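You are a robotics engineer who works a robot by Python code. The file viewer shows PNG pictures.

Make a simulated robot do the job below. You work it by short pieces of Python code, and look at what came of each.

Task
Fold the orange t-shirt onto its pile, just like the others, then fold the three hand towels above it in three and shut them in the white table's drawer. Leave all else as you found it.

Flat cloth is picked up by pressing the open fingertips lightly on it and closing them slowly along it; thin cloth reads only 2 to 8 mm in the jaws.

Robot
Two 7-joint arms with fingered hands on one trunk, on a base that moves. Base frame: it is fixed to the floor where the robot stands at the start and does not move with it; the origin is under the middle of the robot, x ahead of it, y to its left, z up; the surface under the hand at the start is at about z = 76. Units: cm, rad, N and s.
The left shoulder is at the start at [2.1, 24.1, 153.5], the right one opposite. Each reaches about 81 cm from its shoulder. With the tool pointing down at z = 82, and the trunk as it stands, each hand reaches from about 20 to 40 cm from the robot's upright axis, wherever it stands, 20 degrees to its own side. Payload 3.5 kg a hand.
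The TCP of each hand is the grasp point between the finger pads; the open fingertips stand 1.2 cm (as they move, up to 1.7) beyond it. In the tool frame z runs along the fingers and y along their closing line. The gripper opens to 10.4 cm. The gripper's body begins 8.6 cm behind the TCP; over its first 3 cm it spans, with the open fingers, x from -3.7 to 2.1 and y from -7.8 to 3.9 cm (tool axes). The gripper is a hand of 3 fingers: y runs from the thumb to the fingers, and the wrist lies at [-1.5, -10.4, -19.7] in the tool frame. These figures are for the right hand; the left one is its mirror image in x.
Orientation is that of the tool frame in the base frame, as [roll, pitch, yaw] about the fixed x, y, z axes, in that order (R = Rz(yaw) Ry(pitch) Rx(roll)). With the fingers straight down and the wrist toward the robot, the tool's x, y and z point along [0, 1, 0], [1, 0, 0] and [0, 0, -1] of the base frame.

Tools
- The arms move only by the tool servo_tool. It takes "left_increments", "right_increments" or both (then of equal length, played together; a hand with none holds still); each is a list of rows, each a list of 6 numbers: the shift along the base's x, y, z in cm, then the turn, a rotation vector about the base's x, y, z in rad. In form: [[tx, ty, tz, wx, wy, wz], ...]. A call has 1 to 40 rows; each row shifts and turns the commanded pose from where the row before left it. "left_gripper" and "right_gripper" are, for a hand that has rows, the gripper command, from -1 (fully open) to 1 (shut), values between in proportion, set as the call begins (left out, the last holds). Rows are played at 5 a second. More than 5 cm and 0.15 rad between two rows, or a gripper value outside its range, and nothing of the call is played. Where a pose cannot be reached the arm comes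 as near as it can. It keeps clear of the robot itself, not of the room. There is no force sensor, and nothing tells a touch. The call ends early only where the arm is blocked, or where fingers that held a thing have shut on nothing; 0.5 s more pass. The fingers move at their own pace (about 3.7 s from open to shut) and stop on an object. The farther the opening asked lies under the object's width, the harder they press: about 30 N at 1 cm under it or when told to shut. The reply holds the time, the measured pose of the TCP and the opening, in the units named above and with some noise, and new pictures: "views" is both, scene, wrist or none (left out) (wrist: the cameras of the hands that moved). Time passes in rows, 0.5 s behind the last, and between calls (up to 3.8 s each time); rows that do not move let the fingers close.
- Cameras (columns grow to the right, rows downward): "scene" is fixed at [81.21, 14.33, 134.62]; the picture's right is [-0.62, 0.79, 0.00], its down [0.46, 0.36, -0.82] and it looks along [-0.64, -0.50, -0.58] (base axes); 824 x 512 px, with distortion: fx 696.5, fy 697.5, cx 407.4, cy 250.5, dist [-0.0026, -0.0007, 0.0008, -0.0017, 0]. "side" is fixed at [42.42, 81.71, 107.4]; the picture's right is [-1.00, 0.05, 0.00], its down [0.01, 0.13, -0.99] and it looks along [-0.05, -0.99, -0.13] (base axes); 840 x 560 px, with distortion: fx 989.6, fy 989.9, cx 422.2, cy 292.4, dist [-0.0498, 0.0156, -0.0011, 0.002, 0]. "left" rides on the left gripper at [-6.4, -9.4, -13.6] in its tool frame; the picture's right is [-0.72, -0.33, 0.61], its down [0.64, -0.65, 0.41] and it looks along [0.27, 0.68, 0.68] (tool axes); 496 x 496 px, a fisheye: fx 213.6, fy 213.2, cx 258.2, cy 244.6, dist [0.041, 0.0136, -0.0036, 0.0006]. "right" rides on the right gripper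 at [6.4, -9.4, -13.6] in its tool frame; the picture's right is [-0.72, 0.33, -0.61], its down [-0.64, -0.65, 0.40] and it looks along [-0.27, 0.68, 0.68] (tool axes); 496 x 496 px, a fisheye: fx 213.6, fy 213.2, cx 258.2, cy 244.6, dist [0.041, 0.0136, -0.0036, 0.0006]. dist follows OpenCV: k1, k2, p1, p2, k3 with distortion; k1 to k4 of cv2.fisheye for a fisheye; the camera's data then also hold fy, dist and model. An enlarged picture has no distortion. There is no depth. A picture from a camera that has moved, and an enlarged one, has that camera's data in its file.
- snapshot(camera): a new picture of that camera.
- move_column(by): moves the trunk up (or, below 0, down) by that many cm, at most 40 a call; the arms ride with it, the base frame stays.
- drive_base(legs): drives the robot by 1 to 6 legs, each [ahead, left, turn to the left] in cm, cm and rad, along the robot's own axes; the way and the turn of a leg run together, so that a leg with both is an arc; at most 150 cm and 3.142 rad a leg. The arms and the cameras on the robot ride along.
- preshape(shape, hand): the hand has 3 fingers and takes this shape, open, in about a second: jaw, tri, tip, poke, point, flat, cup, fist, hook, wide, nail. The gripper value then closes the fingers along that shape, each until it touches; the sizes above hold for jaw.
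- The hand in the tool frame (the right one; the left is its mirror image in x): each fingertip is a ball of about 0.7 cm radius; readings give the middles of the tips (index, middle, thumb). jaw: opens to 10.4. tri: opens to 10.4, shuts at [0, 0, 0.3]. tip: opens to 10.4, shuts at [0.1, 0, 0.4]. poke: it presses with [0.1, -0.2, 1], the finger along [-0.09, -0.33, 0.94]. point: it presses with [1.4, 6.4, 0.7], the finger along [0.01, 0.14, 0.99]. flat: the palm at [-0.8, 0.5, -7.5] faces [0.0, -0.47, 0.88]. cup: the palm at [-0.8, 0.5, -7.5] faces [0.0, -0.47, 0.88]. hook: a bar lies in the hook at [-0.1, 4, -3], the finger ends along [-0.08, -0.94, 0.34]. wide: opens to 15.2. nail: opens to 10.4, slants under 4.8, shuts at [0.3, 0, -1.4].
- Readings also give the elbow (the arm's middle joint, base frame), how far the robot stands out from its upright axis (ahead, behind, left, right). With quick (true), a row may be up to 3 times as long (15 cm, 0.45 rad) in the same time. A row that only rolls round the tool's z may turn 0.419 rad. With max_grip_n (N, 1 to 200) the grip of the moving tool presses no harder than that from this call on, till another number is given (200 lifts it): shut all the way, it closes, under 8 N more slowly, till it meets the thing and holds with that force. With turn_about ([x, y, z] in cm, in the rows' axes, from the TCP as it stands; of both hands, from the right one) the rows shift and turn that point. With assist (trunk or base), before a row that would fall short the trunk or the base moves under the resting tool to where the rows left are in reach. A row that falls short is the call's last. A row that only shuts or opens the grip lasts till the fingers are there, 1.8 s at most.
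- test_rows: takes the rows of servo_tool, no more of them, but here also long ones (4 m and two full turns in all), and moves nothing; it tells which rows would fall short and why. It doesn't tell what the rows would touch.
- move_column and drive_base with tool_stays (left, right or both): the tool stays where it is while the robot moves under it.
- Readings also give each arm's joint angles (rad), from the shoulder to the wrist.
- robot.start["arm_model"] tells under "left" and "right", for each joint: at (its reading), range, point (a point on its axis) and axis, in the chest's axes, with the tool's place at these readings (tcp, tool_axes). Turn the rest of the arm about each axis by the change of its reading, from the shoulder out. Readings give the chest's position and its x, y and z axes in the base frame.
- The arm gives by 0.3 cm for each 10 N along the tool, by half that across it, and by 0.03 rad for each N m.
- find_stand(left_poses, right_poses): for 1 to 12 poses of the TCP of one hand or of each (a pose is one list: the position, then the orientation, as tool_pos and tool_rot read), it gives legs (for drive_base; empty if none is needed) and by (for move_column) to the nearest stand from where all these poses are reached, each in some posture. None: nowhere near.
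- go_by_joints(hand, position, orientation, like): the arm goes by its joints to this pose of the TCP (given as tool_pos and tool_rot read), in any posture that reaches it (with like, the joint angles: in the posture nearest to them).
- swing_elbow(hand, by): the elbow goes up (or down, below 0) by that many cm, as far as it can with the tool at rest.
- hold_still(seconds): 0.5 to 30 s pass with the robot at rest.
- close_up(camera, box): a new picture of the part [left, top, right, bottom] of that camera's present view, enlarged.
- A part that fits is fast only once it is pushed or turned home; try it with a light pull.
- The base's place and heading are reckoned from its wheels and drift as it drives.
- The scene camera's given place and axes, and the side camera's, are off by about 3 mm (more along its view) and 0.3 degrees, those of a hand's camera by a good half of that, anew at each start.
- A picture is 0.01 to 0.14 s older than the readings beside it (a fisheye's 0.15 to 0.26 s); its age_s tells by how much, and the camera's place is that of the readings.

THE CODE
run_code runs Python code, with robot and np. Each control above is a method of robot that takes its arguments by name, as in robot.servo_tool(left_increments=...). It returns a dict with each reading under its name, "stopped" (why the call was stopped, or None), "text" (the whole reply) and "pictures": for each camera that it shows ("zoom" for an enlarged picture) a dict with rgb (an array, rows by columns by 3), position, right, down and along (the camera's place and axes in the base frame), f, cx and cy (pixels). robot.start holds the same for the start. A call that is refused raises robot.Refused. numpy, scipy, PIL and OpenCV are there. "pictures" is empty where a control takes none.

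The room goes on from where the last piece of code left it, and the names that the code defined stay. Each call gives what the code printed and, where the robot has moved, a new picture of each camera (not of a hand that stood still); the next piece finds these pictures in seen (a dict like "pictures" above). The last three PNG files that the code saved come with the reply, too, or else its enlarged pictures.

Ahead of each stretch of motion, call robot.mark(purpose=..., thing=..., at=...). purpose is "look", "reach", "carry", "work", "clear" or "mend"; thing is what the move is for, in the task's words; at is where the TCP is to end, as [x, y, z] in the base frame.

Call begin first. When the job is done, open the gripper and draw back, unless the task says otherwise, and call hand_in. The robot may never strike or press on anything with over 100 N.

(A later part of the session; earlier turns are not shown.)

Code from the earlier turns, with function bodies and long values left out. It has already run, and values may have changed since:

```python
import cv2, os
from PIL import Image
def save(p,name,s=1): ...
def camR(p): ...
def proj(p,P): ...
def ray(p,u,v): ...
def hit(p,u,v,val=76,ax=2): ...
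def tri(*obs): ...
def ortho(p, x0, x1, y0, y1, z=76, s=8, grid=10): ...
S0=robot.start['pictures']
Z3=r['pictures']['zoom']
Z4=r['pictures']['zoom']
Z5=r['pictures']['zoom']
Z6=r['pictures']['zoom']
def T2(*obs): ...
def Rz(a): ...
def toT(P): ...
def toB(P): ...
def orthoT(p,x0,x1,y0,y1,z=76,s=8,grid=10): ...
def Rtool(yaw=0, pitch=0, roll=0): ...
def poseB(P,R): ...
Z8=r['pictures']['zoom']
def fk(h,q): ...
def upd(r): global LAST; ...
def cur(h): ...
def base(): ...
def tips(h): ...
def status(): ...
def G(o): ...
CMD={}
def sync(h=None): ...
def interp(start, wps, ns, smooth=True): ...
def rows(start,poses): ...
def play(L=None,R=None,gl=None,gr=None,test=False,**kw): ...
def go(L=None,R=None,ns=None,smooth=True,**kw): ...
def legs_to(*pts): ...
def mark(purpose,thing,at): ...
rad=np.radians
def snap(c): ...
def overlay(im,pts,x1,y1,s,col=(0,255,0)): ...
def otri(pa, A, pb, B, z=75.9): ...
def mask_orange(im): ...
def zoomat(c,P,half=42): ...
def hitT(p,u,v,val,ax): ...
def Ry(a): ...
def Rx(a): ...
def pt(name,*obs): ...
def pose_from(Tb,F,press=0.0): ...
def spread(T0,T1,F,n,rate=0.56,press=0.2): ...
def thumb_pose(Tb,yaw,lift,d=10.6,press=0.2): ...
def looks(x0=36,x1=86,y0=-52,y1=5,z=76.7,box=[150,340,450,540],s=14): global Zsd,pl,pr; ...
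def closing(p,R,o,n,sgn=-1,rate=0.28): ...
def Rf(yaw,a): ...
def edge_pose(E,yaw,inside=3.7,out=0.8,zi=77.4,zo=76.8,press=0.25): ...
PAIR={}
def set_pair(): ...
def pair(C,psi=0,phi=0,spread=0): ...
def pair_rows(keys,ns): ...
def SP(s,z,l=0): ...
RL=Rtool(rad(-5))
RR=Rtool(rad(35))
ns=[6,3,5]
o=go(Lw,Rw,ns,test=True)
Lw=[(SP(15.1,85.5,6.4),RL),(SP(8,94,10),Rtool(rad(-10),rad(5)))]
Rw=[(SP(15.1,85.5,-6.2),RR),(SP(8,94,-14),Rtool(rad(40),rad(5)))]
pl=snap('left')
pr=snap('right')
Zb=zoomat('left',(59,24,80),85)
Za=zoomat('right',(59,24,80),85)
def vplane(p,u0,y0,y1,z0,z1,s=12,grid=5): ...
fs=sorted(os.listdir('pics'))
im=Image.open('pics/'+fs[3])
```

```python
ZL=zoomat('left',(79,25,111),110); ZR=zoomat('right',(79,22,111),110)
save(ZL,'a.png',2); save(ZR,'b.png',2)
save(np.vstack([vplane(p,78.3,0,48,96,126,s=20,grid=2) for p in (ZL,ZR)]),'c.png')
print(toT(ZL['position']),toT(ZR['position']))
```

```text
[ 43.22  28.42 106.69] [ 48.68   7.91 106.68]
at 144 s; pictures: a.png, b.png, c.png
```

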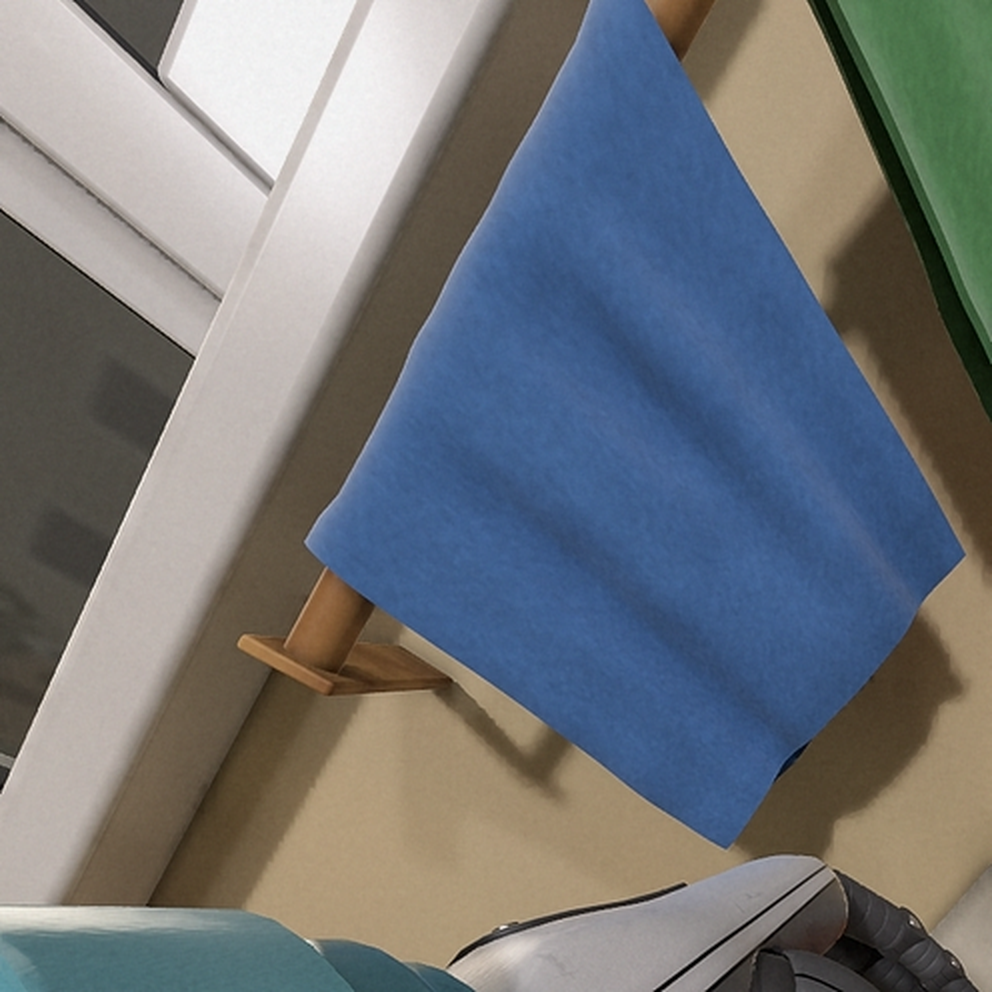

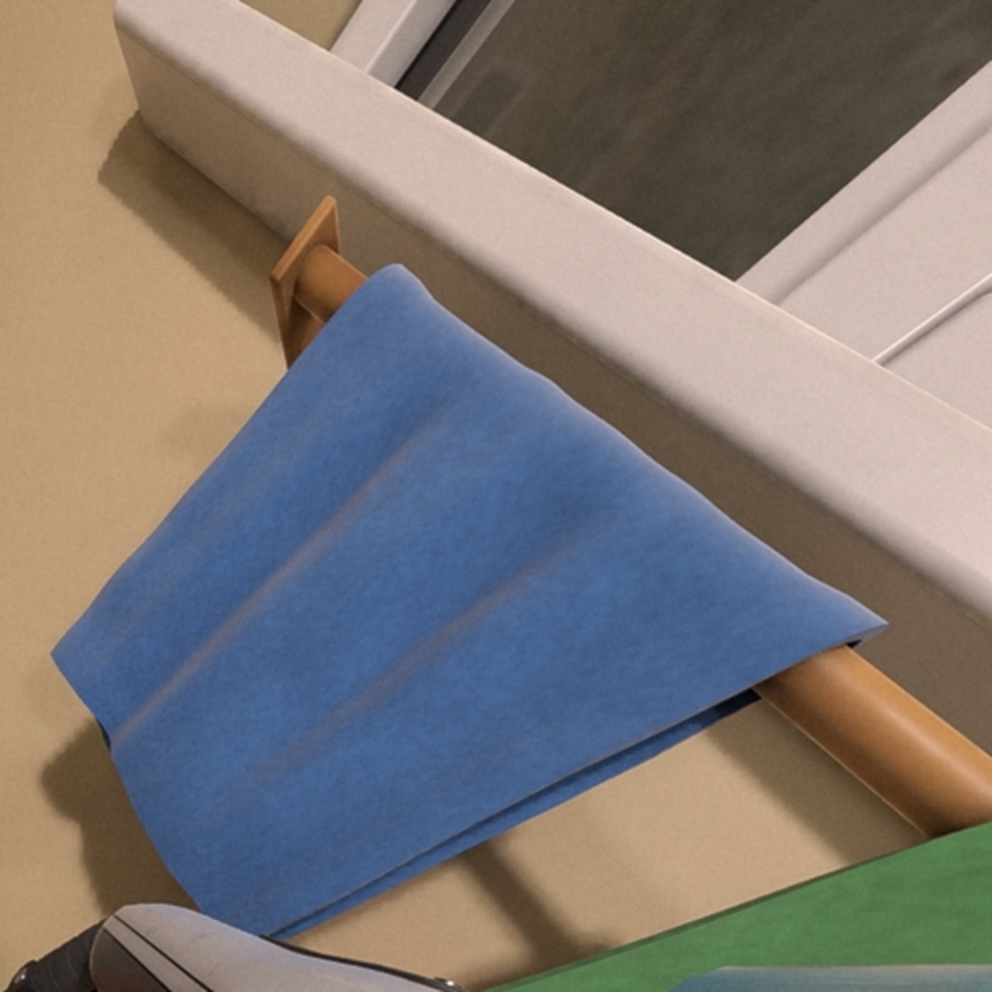

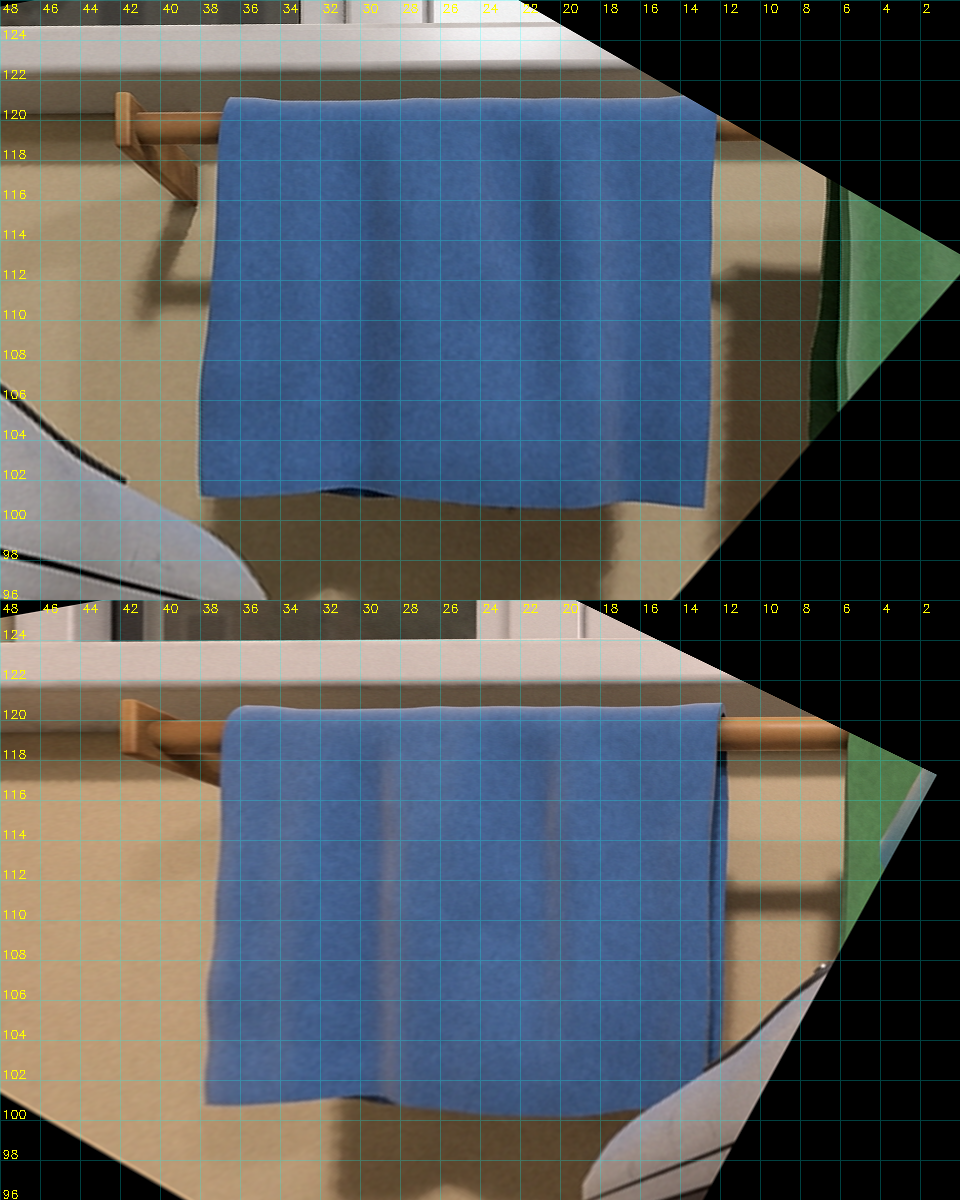

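```python
pt('bracket top outer',(ZL,238,642,2),(ZR,330,196,2))
pt('bracket bottom outer',(ZL,328,694,2),(ZR,271,277,2))
pt('blue BL',(ZL,726,849,2),(ZR,51,654,2))
pt('blue TL',(ZL,304,543,2),(ZR,390,264,2))
print('wall',hitT(ZL,452/2,682/2,41.5,1))
# rail from side camera
for (u,v) in [(345,153),(345,191),(345,172)]: print(hitT(Z6,u/1.3,v/1.3,-22.5,1))
# rail from the hand cameras: centre line rays, cut with planes u
for uu in (79,80,81): print(uu,hitT(ZR,885/2,745/2,uu,0),hitT(ZL,332/2,615/2,uu,0),hitT(Z4,518/2,70/2,uu,0),hitT(Z5,503/2,440/2,uu,0))
print('green back/front from left cam',[hitT(ZL,900/2,y/2,6.0,1) for y in (195,150)])
save(vplane(Z5,79.9,0,48,96,126,s=20,grid=2),'a.png')
```

```text
bracket top outer [ 78.6   42.09 121.34] [0.16, 0.16]
bracket bottom outer [ 78.71  42.25 118.67] [0.16, 0.16]
blue BL [ 78.84  38.09 100.91] [0.2, 0.2]
blue TL [ 78.7   36.63 121.03] [0.24, 0.24]
wall [ 89.71  41.5  118.56]
[ 78.21 -22.5  120.54]
[ 78.28 -22.5  118.82]
[ 78.25 -22.5  119.68]
79 [ 79.     8.65 119.53] [ 79.    38.84 119.9 ] [ 79.   -21.45 120.16] [ 79.   -21.81 120.06]
80 [ 80.     8.67 119.95] [ 80.    39.13 120.27] [ 80.   -21.71 120.17] [ 80.   -21.73 120.21]
81 [ 81.     8.7  120.37] [ 81.    39.42 120.64] [ 81.   -21.97 120.17] [ 81.   -21.65 120.37]
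green back/front from left cam [array([ 79.34,   6.  , 112.11]), array([ 77.93,   6.  , 112.69])]
at 144 s; pictures: a.png
```

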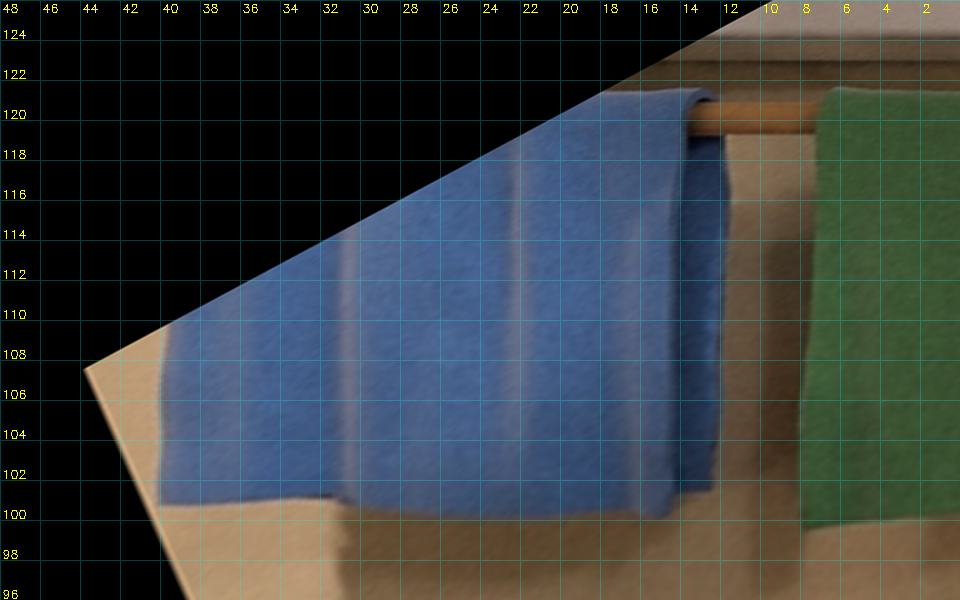

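```python
def Rside(h,al=43,rot=0):
    s=1 if h=='right' else -1; a=rad(al)
    z=np.array([np.cos(a),s*np.sin(a),0]); y=np.array([np.sin(a),-s*np.cos(a),0])
    return Ry(rad(rot))@np.stack([np.cross(y,z),y,z],1)
def atF(h,F,o=4.0,al=43,rot=0):
    R=Rside(h,al,rot); return np.array(F,float)-R[:,1]*(o/2+0.72)-R[:,2]*0.42,R
mark('reach','blue hand towel',(78,15.5,103))
Lw=[atF('left',(74,39.5,113.5))]; Rw=[atF('right',(74,10.3,113.5))]
Lx=[atF('left',(79.6,38.7,114)),atF('left',(79.9,34.8,114)),atF('left',(79.3,35.3,103.3))]
Rx_=[atF('right',(79.6,11.0,114)),atF('right',(79.9,15.0,114)),atF('right',(79.1,15.2,102.8))]
o=go(Lw+Lx,Rw+Rx_,[14,4,4,5],test=True)
if 'every row' in o['text']:
    r=go(Lw,Rw,[14],gl=G(4),gr=G(4)); status()
    pl=snap('left');pr=snap('right')
    save(np.vstack([vplane(p,78.4,0,48,96,126,s=20,grid=2) for p in (pl,pr)]),'a.png')
```

```text
every row is in reach
left fingertips at the last pose, as now bent (base frame): [[84.8, 15.6, 103.9], [84.8, 15.5, 102.2], [81.0, 13.1, 103.3]]
right fingertips at the last pose, as now bent (base frame): [[80.2, -3.2, 103.4], [80.2, -3.2, 101.7], [77.9, 0.7, 102.8]]
left [ 71.79  37.78 113.43] z [ 0.73 -0.68 -0.  ] y [ 0.68  0.73 -0.01] open 4.09 elbow [27.54 52.79 98.5 ] q [ 1.28  0.66 -0.67  1.68  0.48 -0.67  2.13] 
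   tips [[73.9, 39.52, 114.05], [73.9, 39.45, 112.34], [70.04, 35.57, 113.44]]
right [ 71.73  12.06 113.54] z [0.73 0.68 0.01] y [ 0.68 -0.73 -0.  ] open 3.96 elbow [ 47.82 -19.27 100.8 ] q [ 1.47  0.4  -1.07  1.9  -0.17 -1.49  2.71] 
   tips [[73.85, 10.36, 114.08], [73.84, 10.37, 112.44], [70.11, 14.26, 113.52]]
base [3.83 5.72 0.21] chest [ 12.03   7.4  109.56] [ 0.97 -0.03 -0.23] t 147.5
at 148 s; pictures: scene, right, left, side, a.png
```

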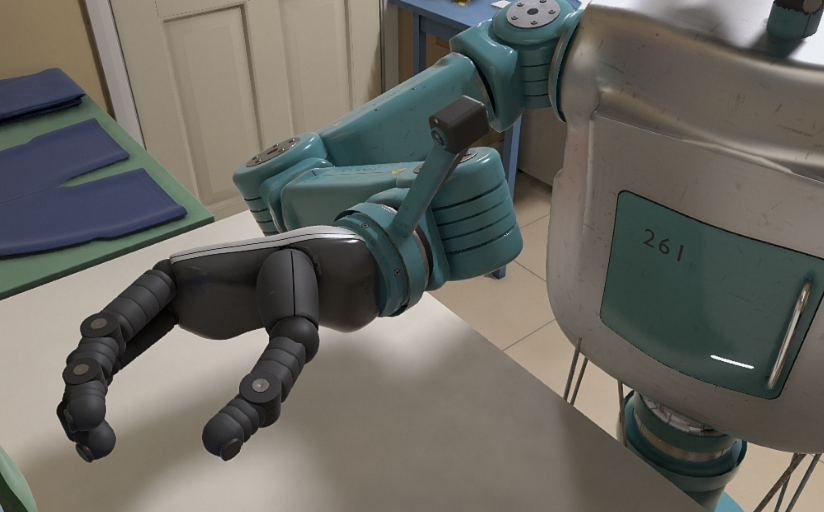

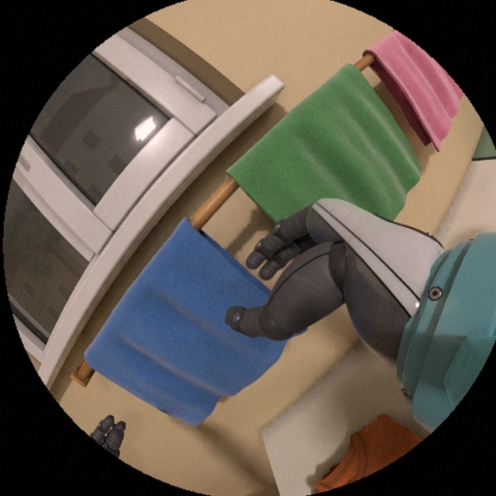

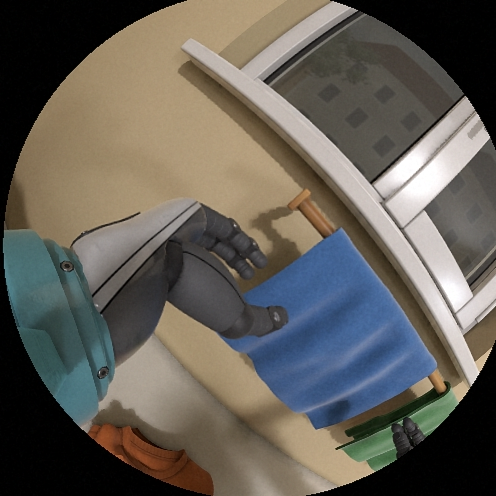

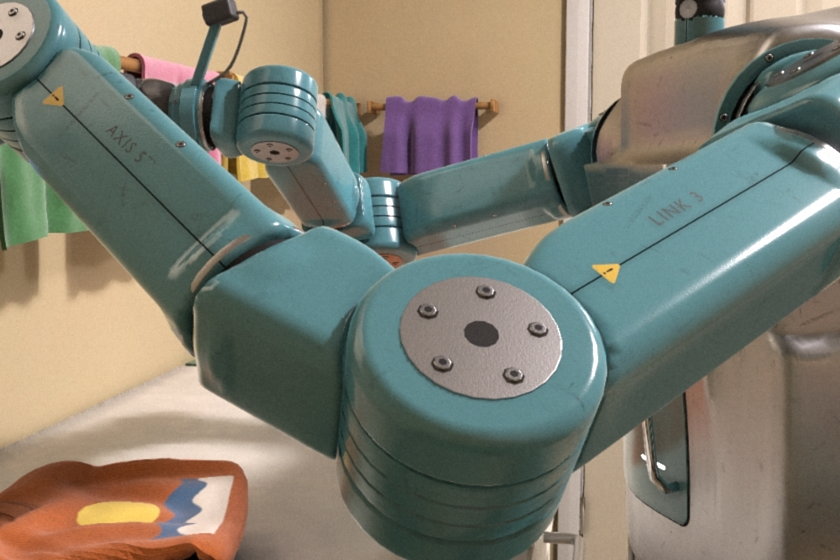

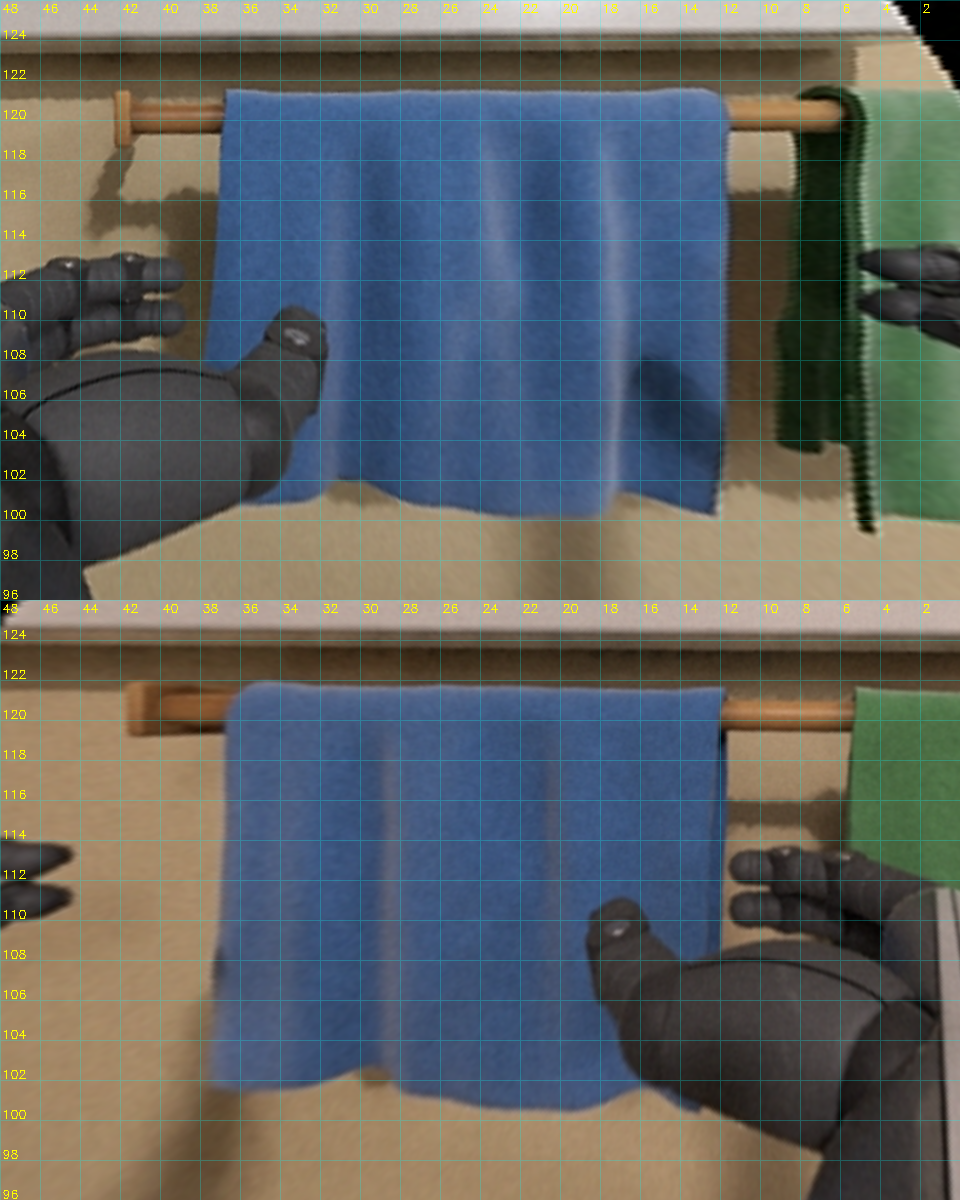

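```python
Lx=[atF('left',(79.7,38.8,114)),atF('left',(80.2,37.3,114)),atF('left',(80.1,34.6,113.5))]
Rx_=[atF('right',(79.3,10.9,114)),atF('right',(79.75,12.3,114)),atF('right',(79.7,15.0,113.5))]
r=go(Lx,Rx_,[4,2,3]); status()
save(zoomat('left',(79,36,112),60),'a.png',1.5); save(zoomat('right',(79,14,112),60),'b.png',1.5)
```

```text
left [ 77.86  32.84 113.43] z [ 0.73 -0.68 -0.  ] y [ 0.68  0.73 -0.01] open 4.09 elbow [32.92 47.09 99.1 ] q [ 1.37  0.41 -0.7   1.41  0.38 -0.63  2.08] 
   tips [[79.97, 34.58, 114.05], [79.97, 34.51, 112.34], [76.12, 30.63, 113.44]]
right [ 77.48  16.84 113.51] z [0.73 0.68 0.01] y [ 0.68 -0.73  0.  ] open 3.96 elbow [ 48.11 -13.64 101.1 ] q [ 1.49  0.21 -1.03  1.54 -0.23 -1.29  2.69] 
   tips [[79.6, 15.15, 114.06], [79.6, 15.15, 112.42], [75.87, 19.04, 113.48]]
base [3.83 5.72 0.21] chest [ 12.09   7.43 109.48] [ 0.97 -0.03 -0.23] t 150.2
at 152 s; pictures: scene, right, left, side, a.png, b.png
```

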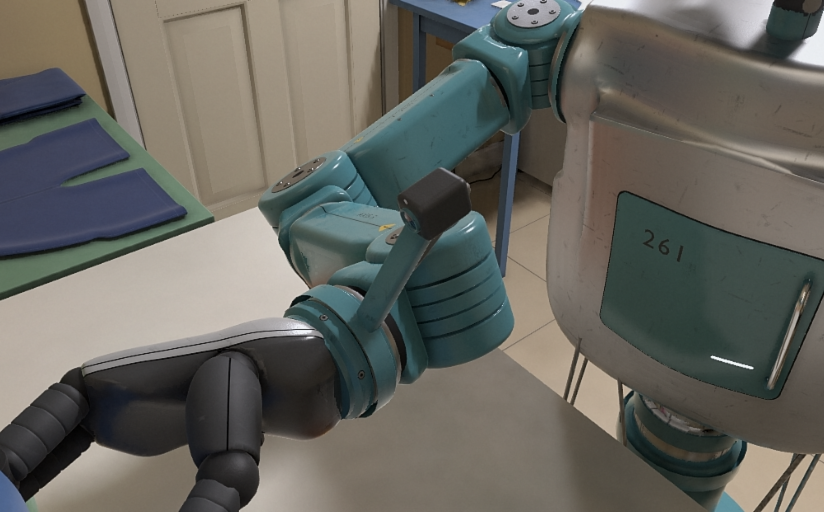

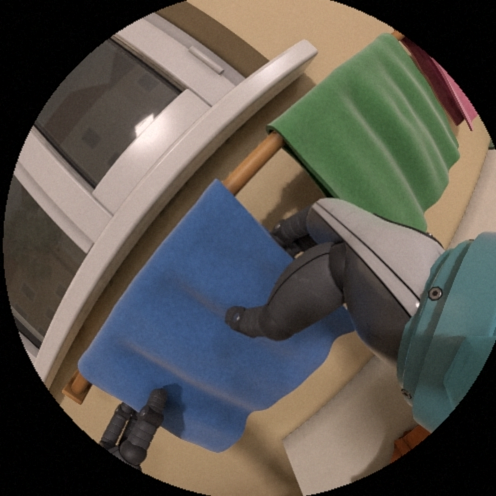

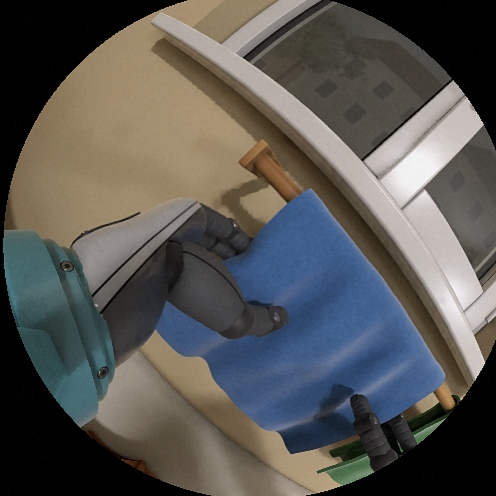

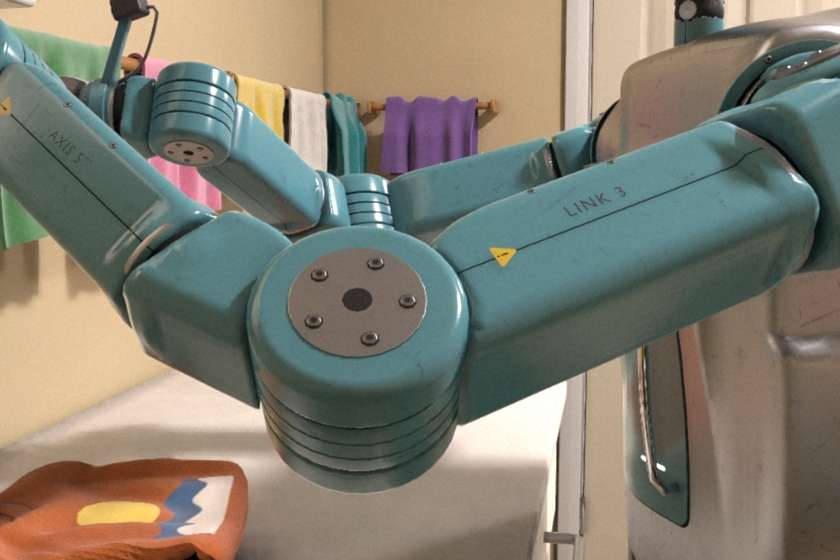

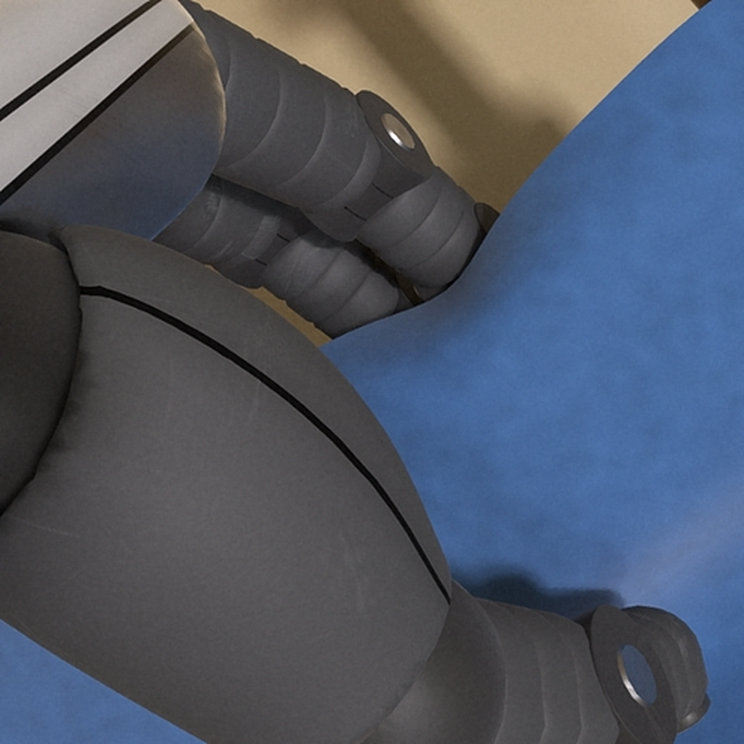

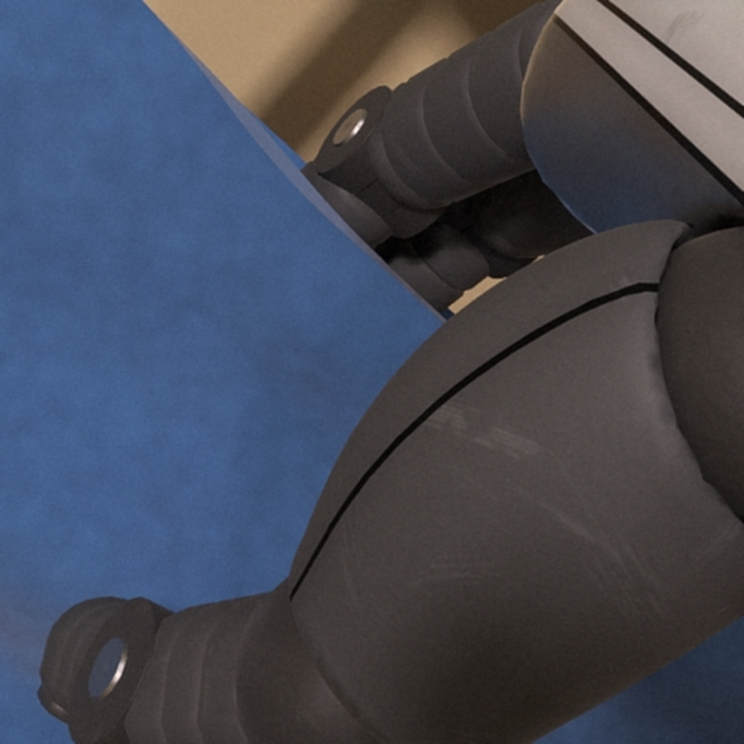

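```python
Lx=[atF('left',(79.6,35.1,103.4))]; Rx_=[atF('right',(79.1,15.1,102.9))]
r=go(Lx,Rx_,[6]); status()
pl=snap('left');pr=snap('right')
save(np.vstack([vplane(p,78.2,4,46,94,124,s=20,grid=2) for p in (pl,pr)]),'c.png')
save(zoomat('left',(79,34,103),70),'a.png',1.5); save(zoomat('right',(79,16,103),70),'b.png',1.5)
```

```text
left [ 77.36  33.35 103.37] z [ 0.73 -0.68  0.  ] y [ 0.68  0.73 -0.  ] open 4.09 elbow [30.22 46.33 93.3 ] q [ 1.14  0.41 -0.67  1.41  0.22 -0.46  2.13] 
   tips [[79.46, 35.09, 104.0], [79.48, 35.01, 102.29], [75.61, 31.14, 103.37]]
right [ 76.91  16.93 102.88] z [0.73 0.68 0.01] y [ 0.68 -0.73  0.  ] open 3.96 elbow [ 45.47 -14.18  94.4 ] q [ 1.25  0.21 -1.05  1.53 -0.47 -1.2   2.82] 
   tips [[79.04, 15.24, 103.43], [79.03, 15.24, 101.79], [75.3, 19.13, 102.85]]
base [3.83 5.72 0.21] chest [ 12.07   7.42 109.5 ] [ 0.97 -0.03 -0.23] t 153.9
at 154 s; pictures: scene, right, left, side, c.png, a.png, b.png
```

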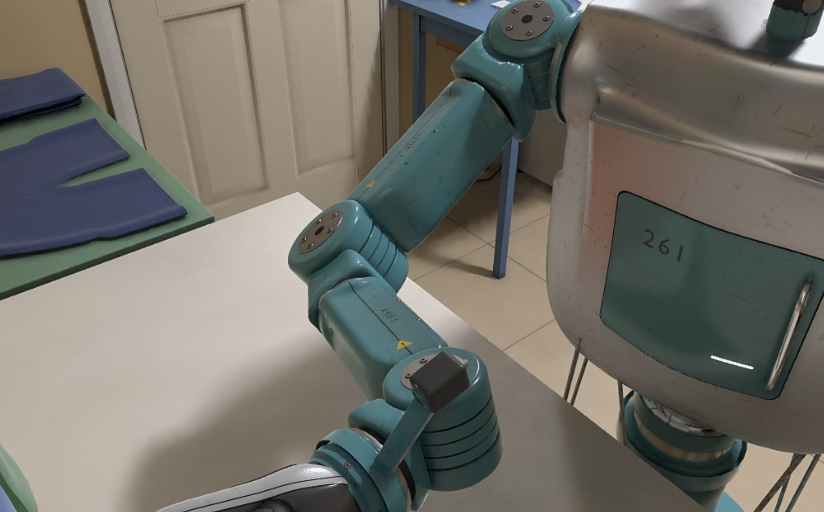

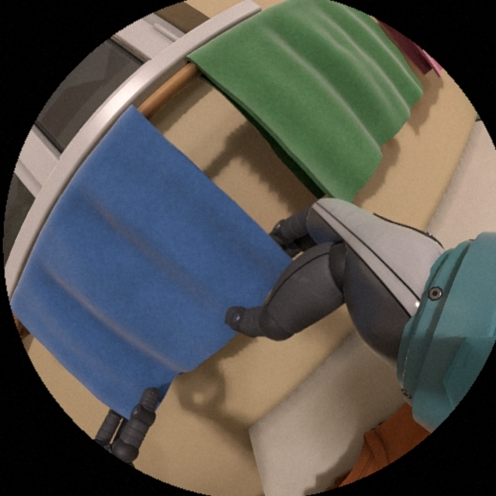

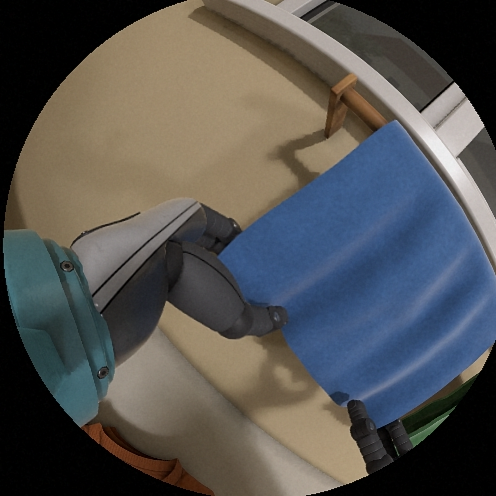

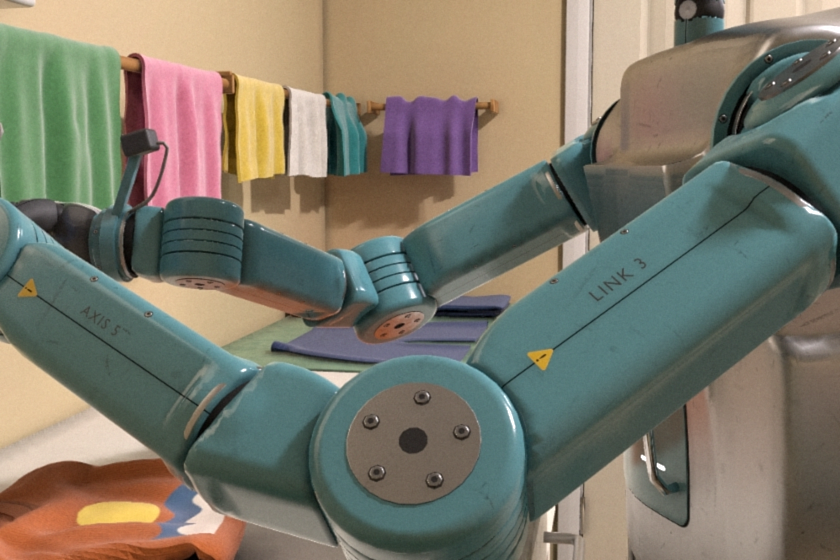

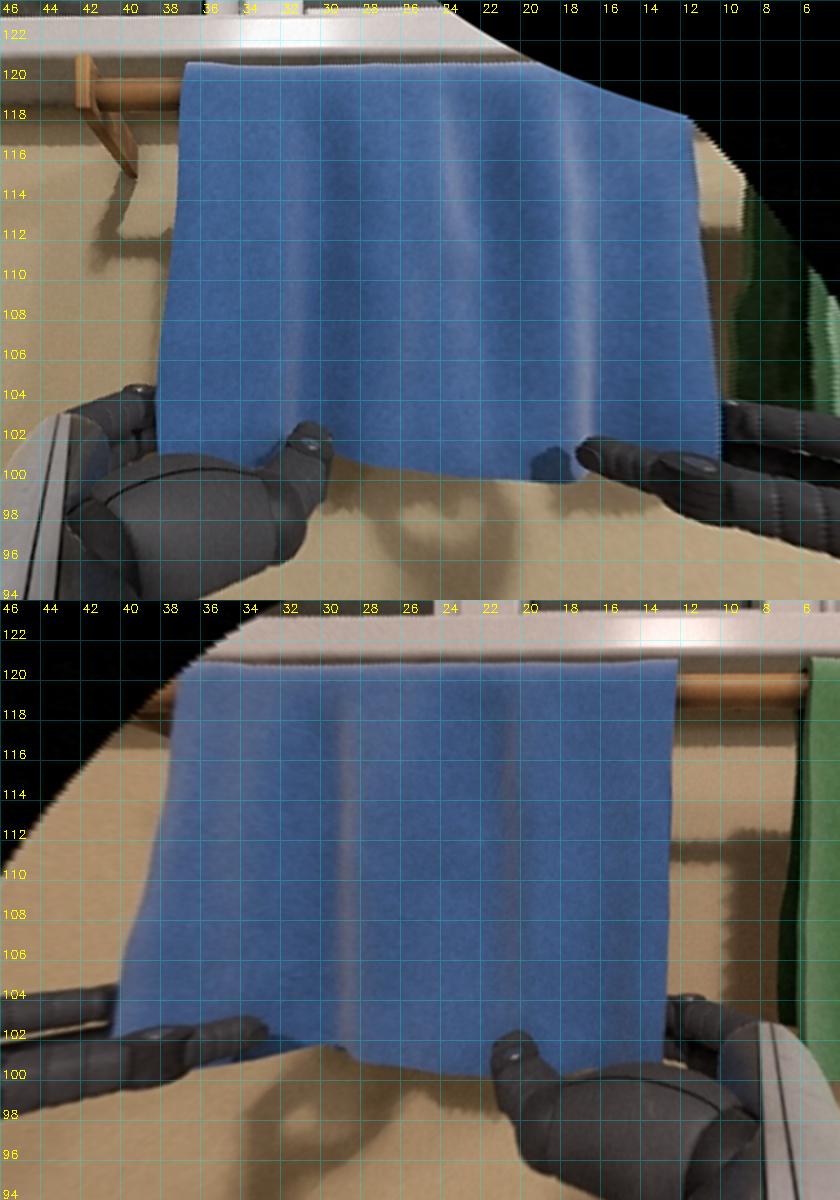

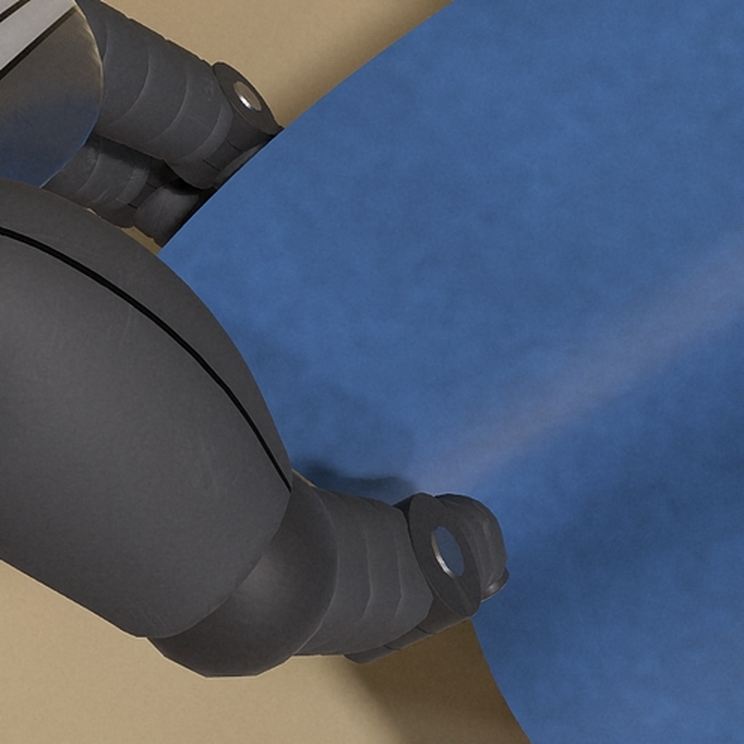

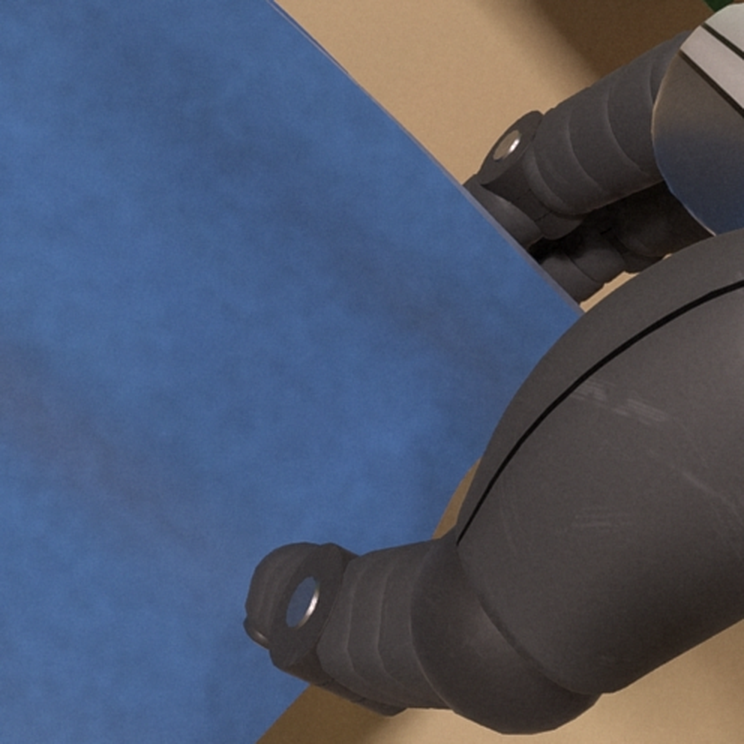

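```python
def close_side(h,n=9,o=4.0):
    p,R=CMD[h]; return [(p+R[:,1]*min(o/2-0.4,(i+1)*0.28),R) for i in range(n)]
r=play(close_side('left'),close_side('right'),gl=1,gr=1); status()
mark('carry','blue hand towel',(62,4,80))
set_pair(); C=PAIR['C'].copy(); print(C,PAIR['a'],CMD['left'][0]-CMD['right'][0])
keys=[[*C,0,0],[72,C[1],105,0,-12],[65,C[1],110,0,-25]]
L,Rr=pair_rows(keys,[3,3]); print(L[-1][1][:,2])
o=play(L,Rr,test=True)
if 'every row' in o['text']:
    r=play(L,Rr); status()
```

```text
left [ 78.46  34.5  103.37] z [ 0.73 -0.68 -0.  ] y [ 0.68  0.73 -0.01] open 0.0 elbow [30.78 46.57 94.3 ] q [ 1.19  0.41 -0.69  1.33  0.27 -0.41  2.1 ] 
   tips [[79.29, 34.84, 103.92], [79.13, 34.37, 102.11], [78.1, 33.3, 103.39]]
right [ 78.03  15.73 102.85] z [0.73 0.68 0.01] y [ 0.68 -0.73  0.  ] open 0.0 elbow [ 45.27 -14.64  93.9 ] q [ 1.23  0.23 -1.    1.52 -0.47 -1.15  2.79] 
   tips [[78.21, 15.91, 103.4], [78.47, 16.04, 101.89], [77.43, 17.0, 102.84]]
base [3.83 5.72 0.21] chest [ 12.1    7.43 109.45] [ 0.97 -0.03 -0.23] t 156.2
[ 78.28  25.1  103.15] [0.03 1.   0.  ] [ 0.5  18.93  0.5 ]
[ 0.66 -0.68 -0.32]
every row is in reach
left fingertips at the last pose, as now bent (base frame): [[72.4, 18.1, 110.5], [71.7, 18.1, 109.0], [70.9, 17.3, 110.4]]
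right fingertips at the last pose, as now bent (base frame): [[67.1, 0.3, 110.2], [66.3, 0.6, 108.5], [66.3, 1.5, 110.0]]
left [ 65.38  34.42 110.25] z [ 0.66 -0.68 -0.32] y [ 0.62  0.73 -0.28] open 0.0 elbow [ 27.48  54.32 101.7 ] q [ 1.41  0.73 -0.71  1.91  0.8  -1.26  2.17] 
   tips [[66.35, 34.44, 110.61], [65.53, 34.25, 109.1], [65.05, 33.36, 110.45]]
right [ 64.59  15.71 109.72] z [ 0.67  0.68 -0.3 ] y [ 0.62 -0.73 -0.29] open 0.0 elbow [ 46.52 -10.02  97.7 ] q [ 1.36  0.07 -0.81  1.97 -0.02 -1.96  2.47] 
   tips [[65.22, 15.88, 110.14], [64.4, 16.1, 108.49], [64.11, 16.95, 109.99]]
base [3.83 5.72 0.21] chest [ 12.11   7.42 109.44] [ 0.97 -0.03 -0.23] t 159.3
at 160 s; pictures: scene, right, left, side
```

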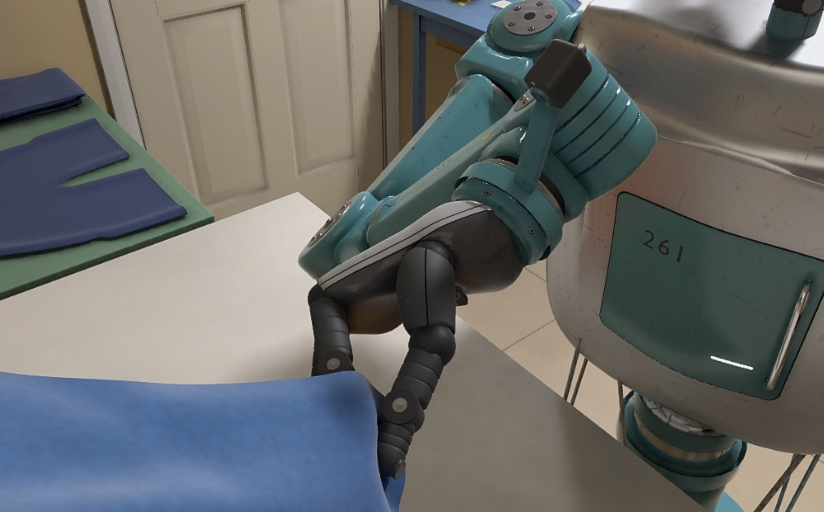

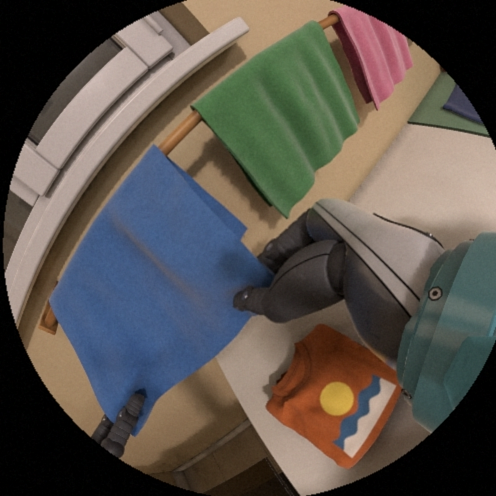

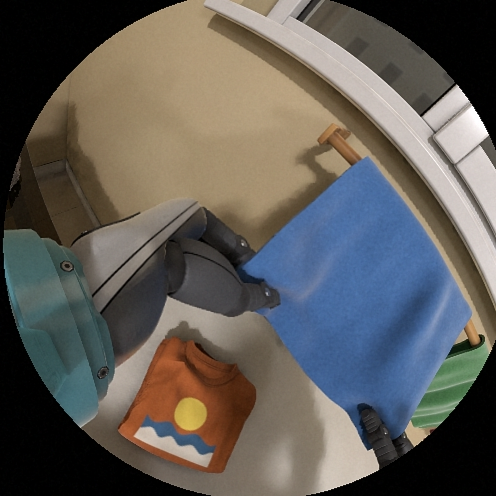

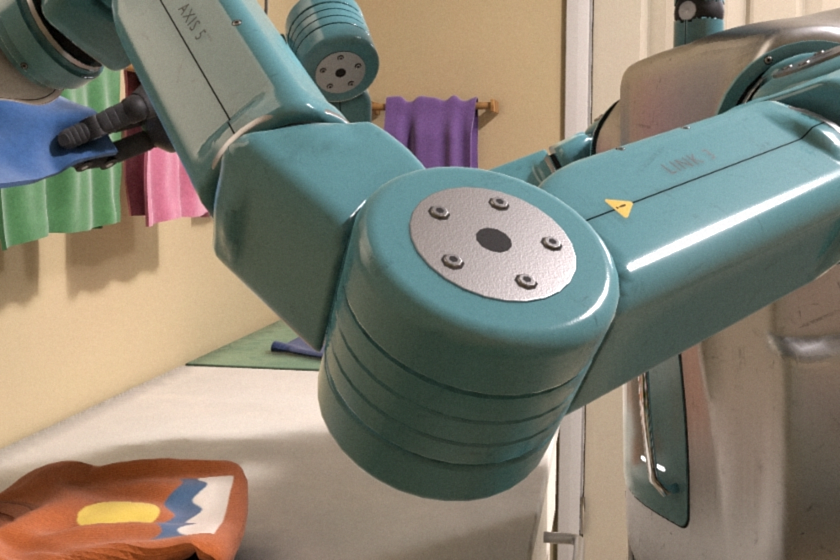

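```python
r=upd(robot.move_column(by=19)); sync(); status()
set_pair(); C=PAIR['C'].copy(); print(C)
keys=[[*C,0,0,0],[55,C[1],130.5,0,-22,0.8],[43,C[1]-1,131,0,-40,1.2]]
L,Rr=pair_rows(keys,[5,8]); print(L[-1][1][:,2])
o=play(L,Rr,test=True)
```

```text
left [ 65.44  34.48 129.12] z [ 0.66 -0.68 -0.32] y [ 0.62  0.73 -0.28] open 0.0 elbow [ 27.01  45.15 116.4 ] q [ 1.12  0.36 -0.35  1.64  0.59 -1.36  1.78] 
   tips [[66.41, 34.5, 129.48], [65.58, 34.31, 127.97], [65.11, 33.42, 129.32]]
right [ 64.72  15.72 128.59] z [ 0.67  0.68 -0.3 ] y [ 0.62 -0.73 -0.29] open 0.0 elbow [ 32.87   0.18 112.6 ] q [ 0.94 -0.41 -0.31  1.74 -0.54 -1.59  1.88] 
   tips [[65.22, 15.92, 129.01], [64.53, 16.12, 127.36], [64.24, 16.96, 128.86]]
base [3.84 5.72 0.21] chest [  6.49   6.25 128.43] [ 1.   -0.03 -0.07] t 167.4
[ 65.08  25.1  128.86]
[ 0.3  -0.66 -0.69]
right hand would fall short: row 5, 6, 7, 8, 9, 10, 11, 12, 13 (row 5: joint 6, 7 at its end (1 is at the shoulder); short by 0.4 cm and 0.017 rad; another posture of the arm reaches the last pose; with assist the robot looks for a place from which the rows are in reach)
left fingertips at the last pose, as now bent (base frame): [[51.1, 22.8, 130.9], [49.5, 23.0, 130.3], [49.8, 22.0, 131.6]]
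right fingertips at the last pose, as now bent (base frame): [[45.2, 3.9, 130.9], [43.6, 4.5, 130.1], [44.5, 5.1, 131.4]]
at 168 s; pictures: scene, right, left, side
```

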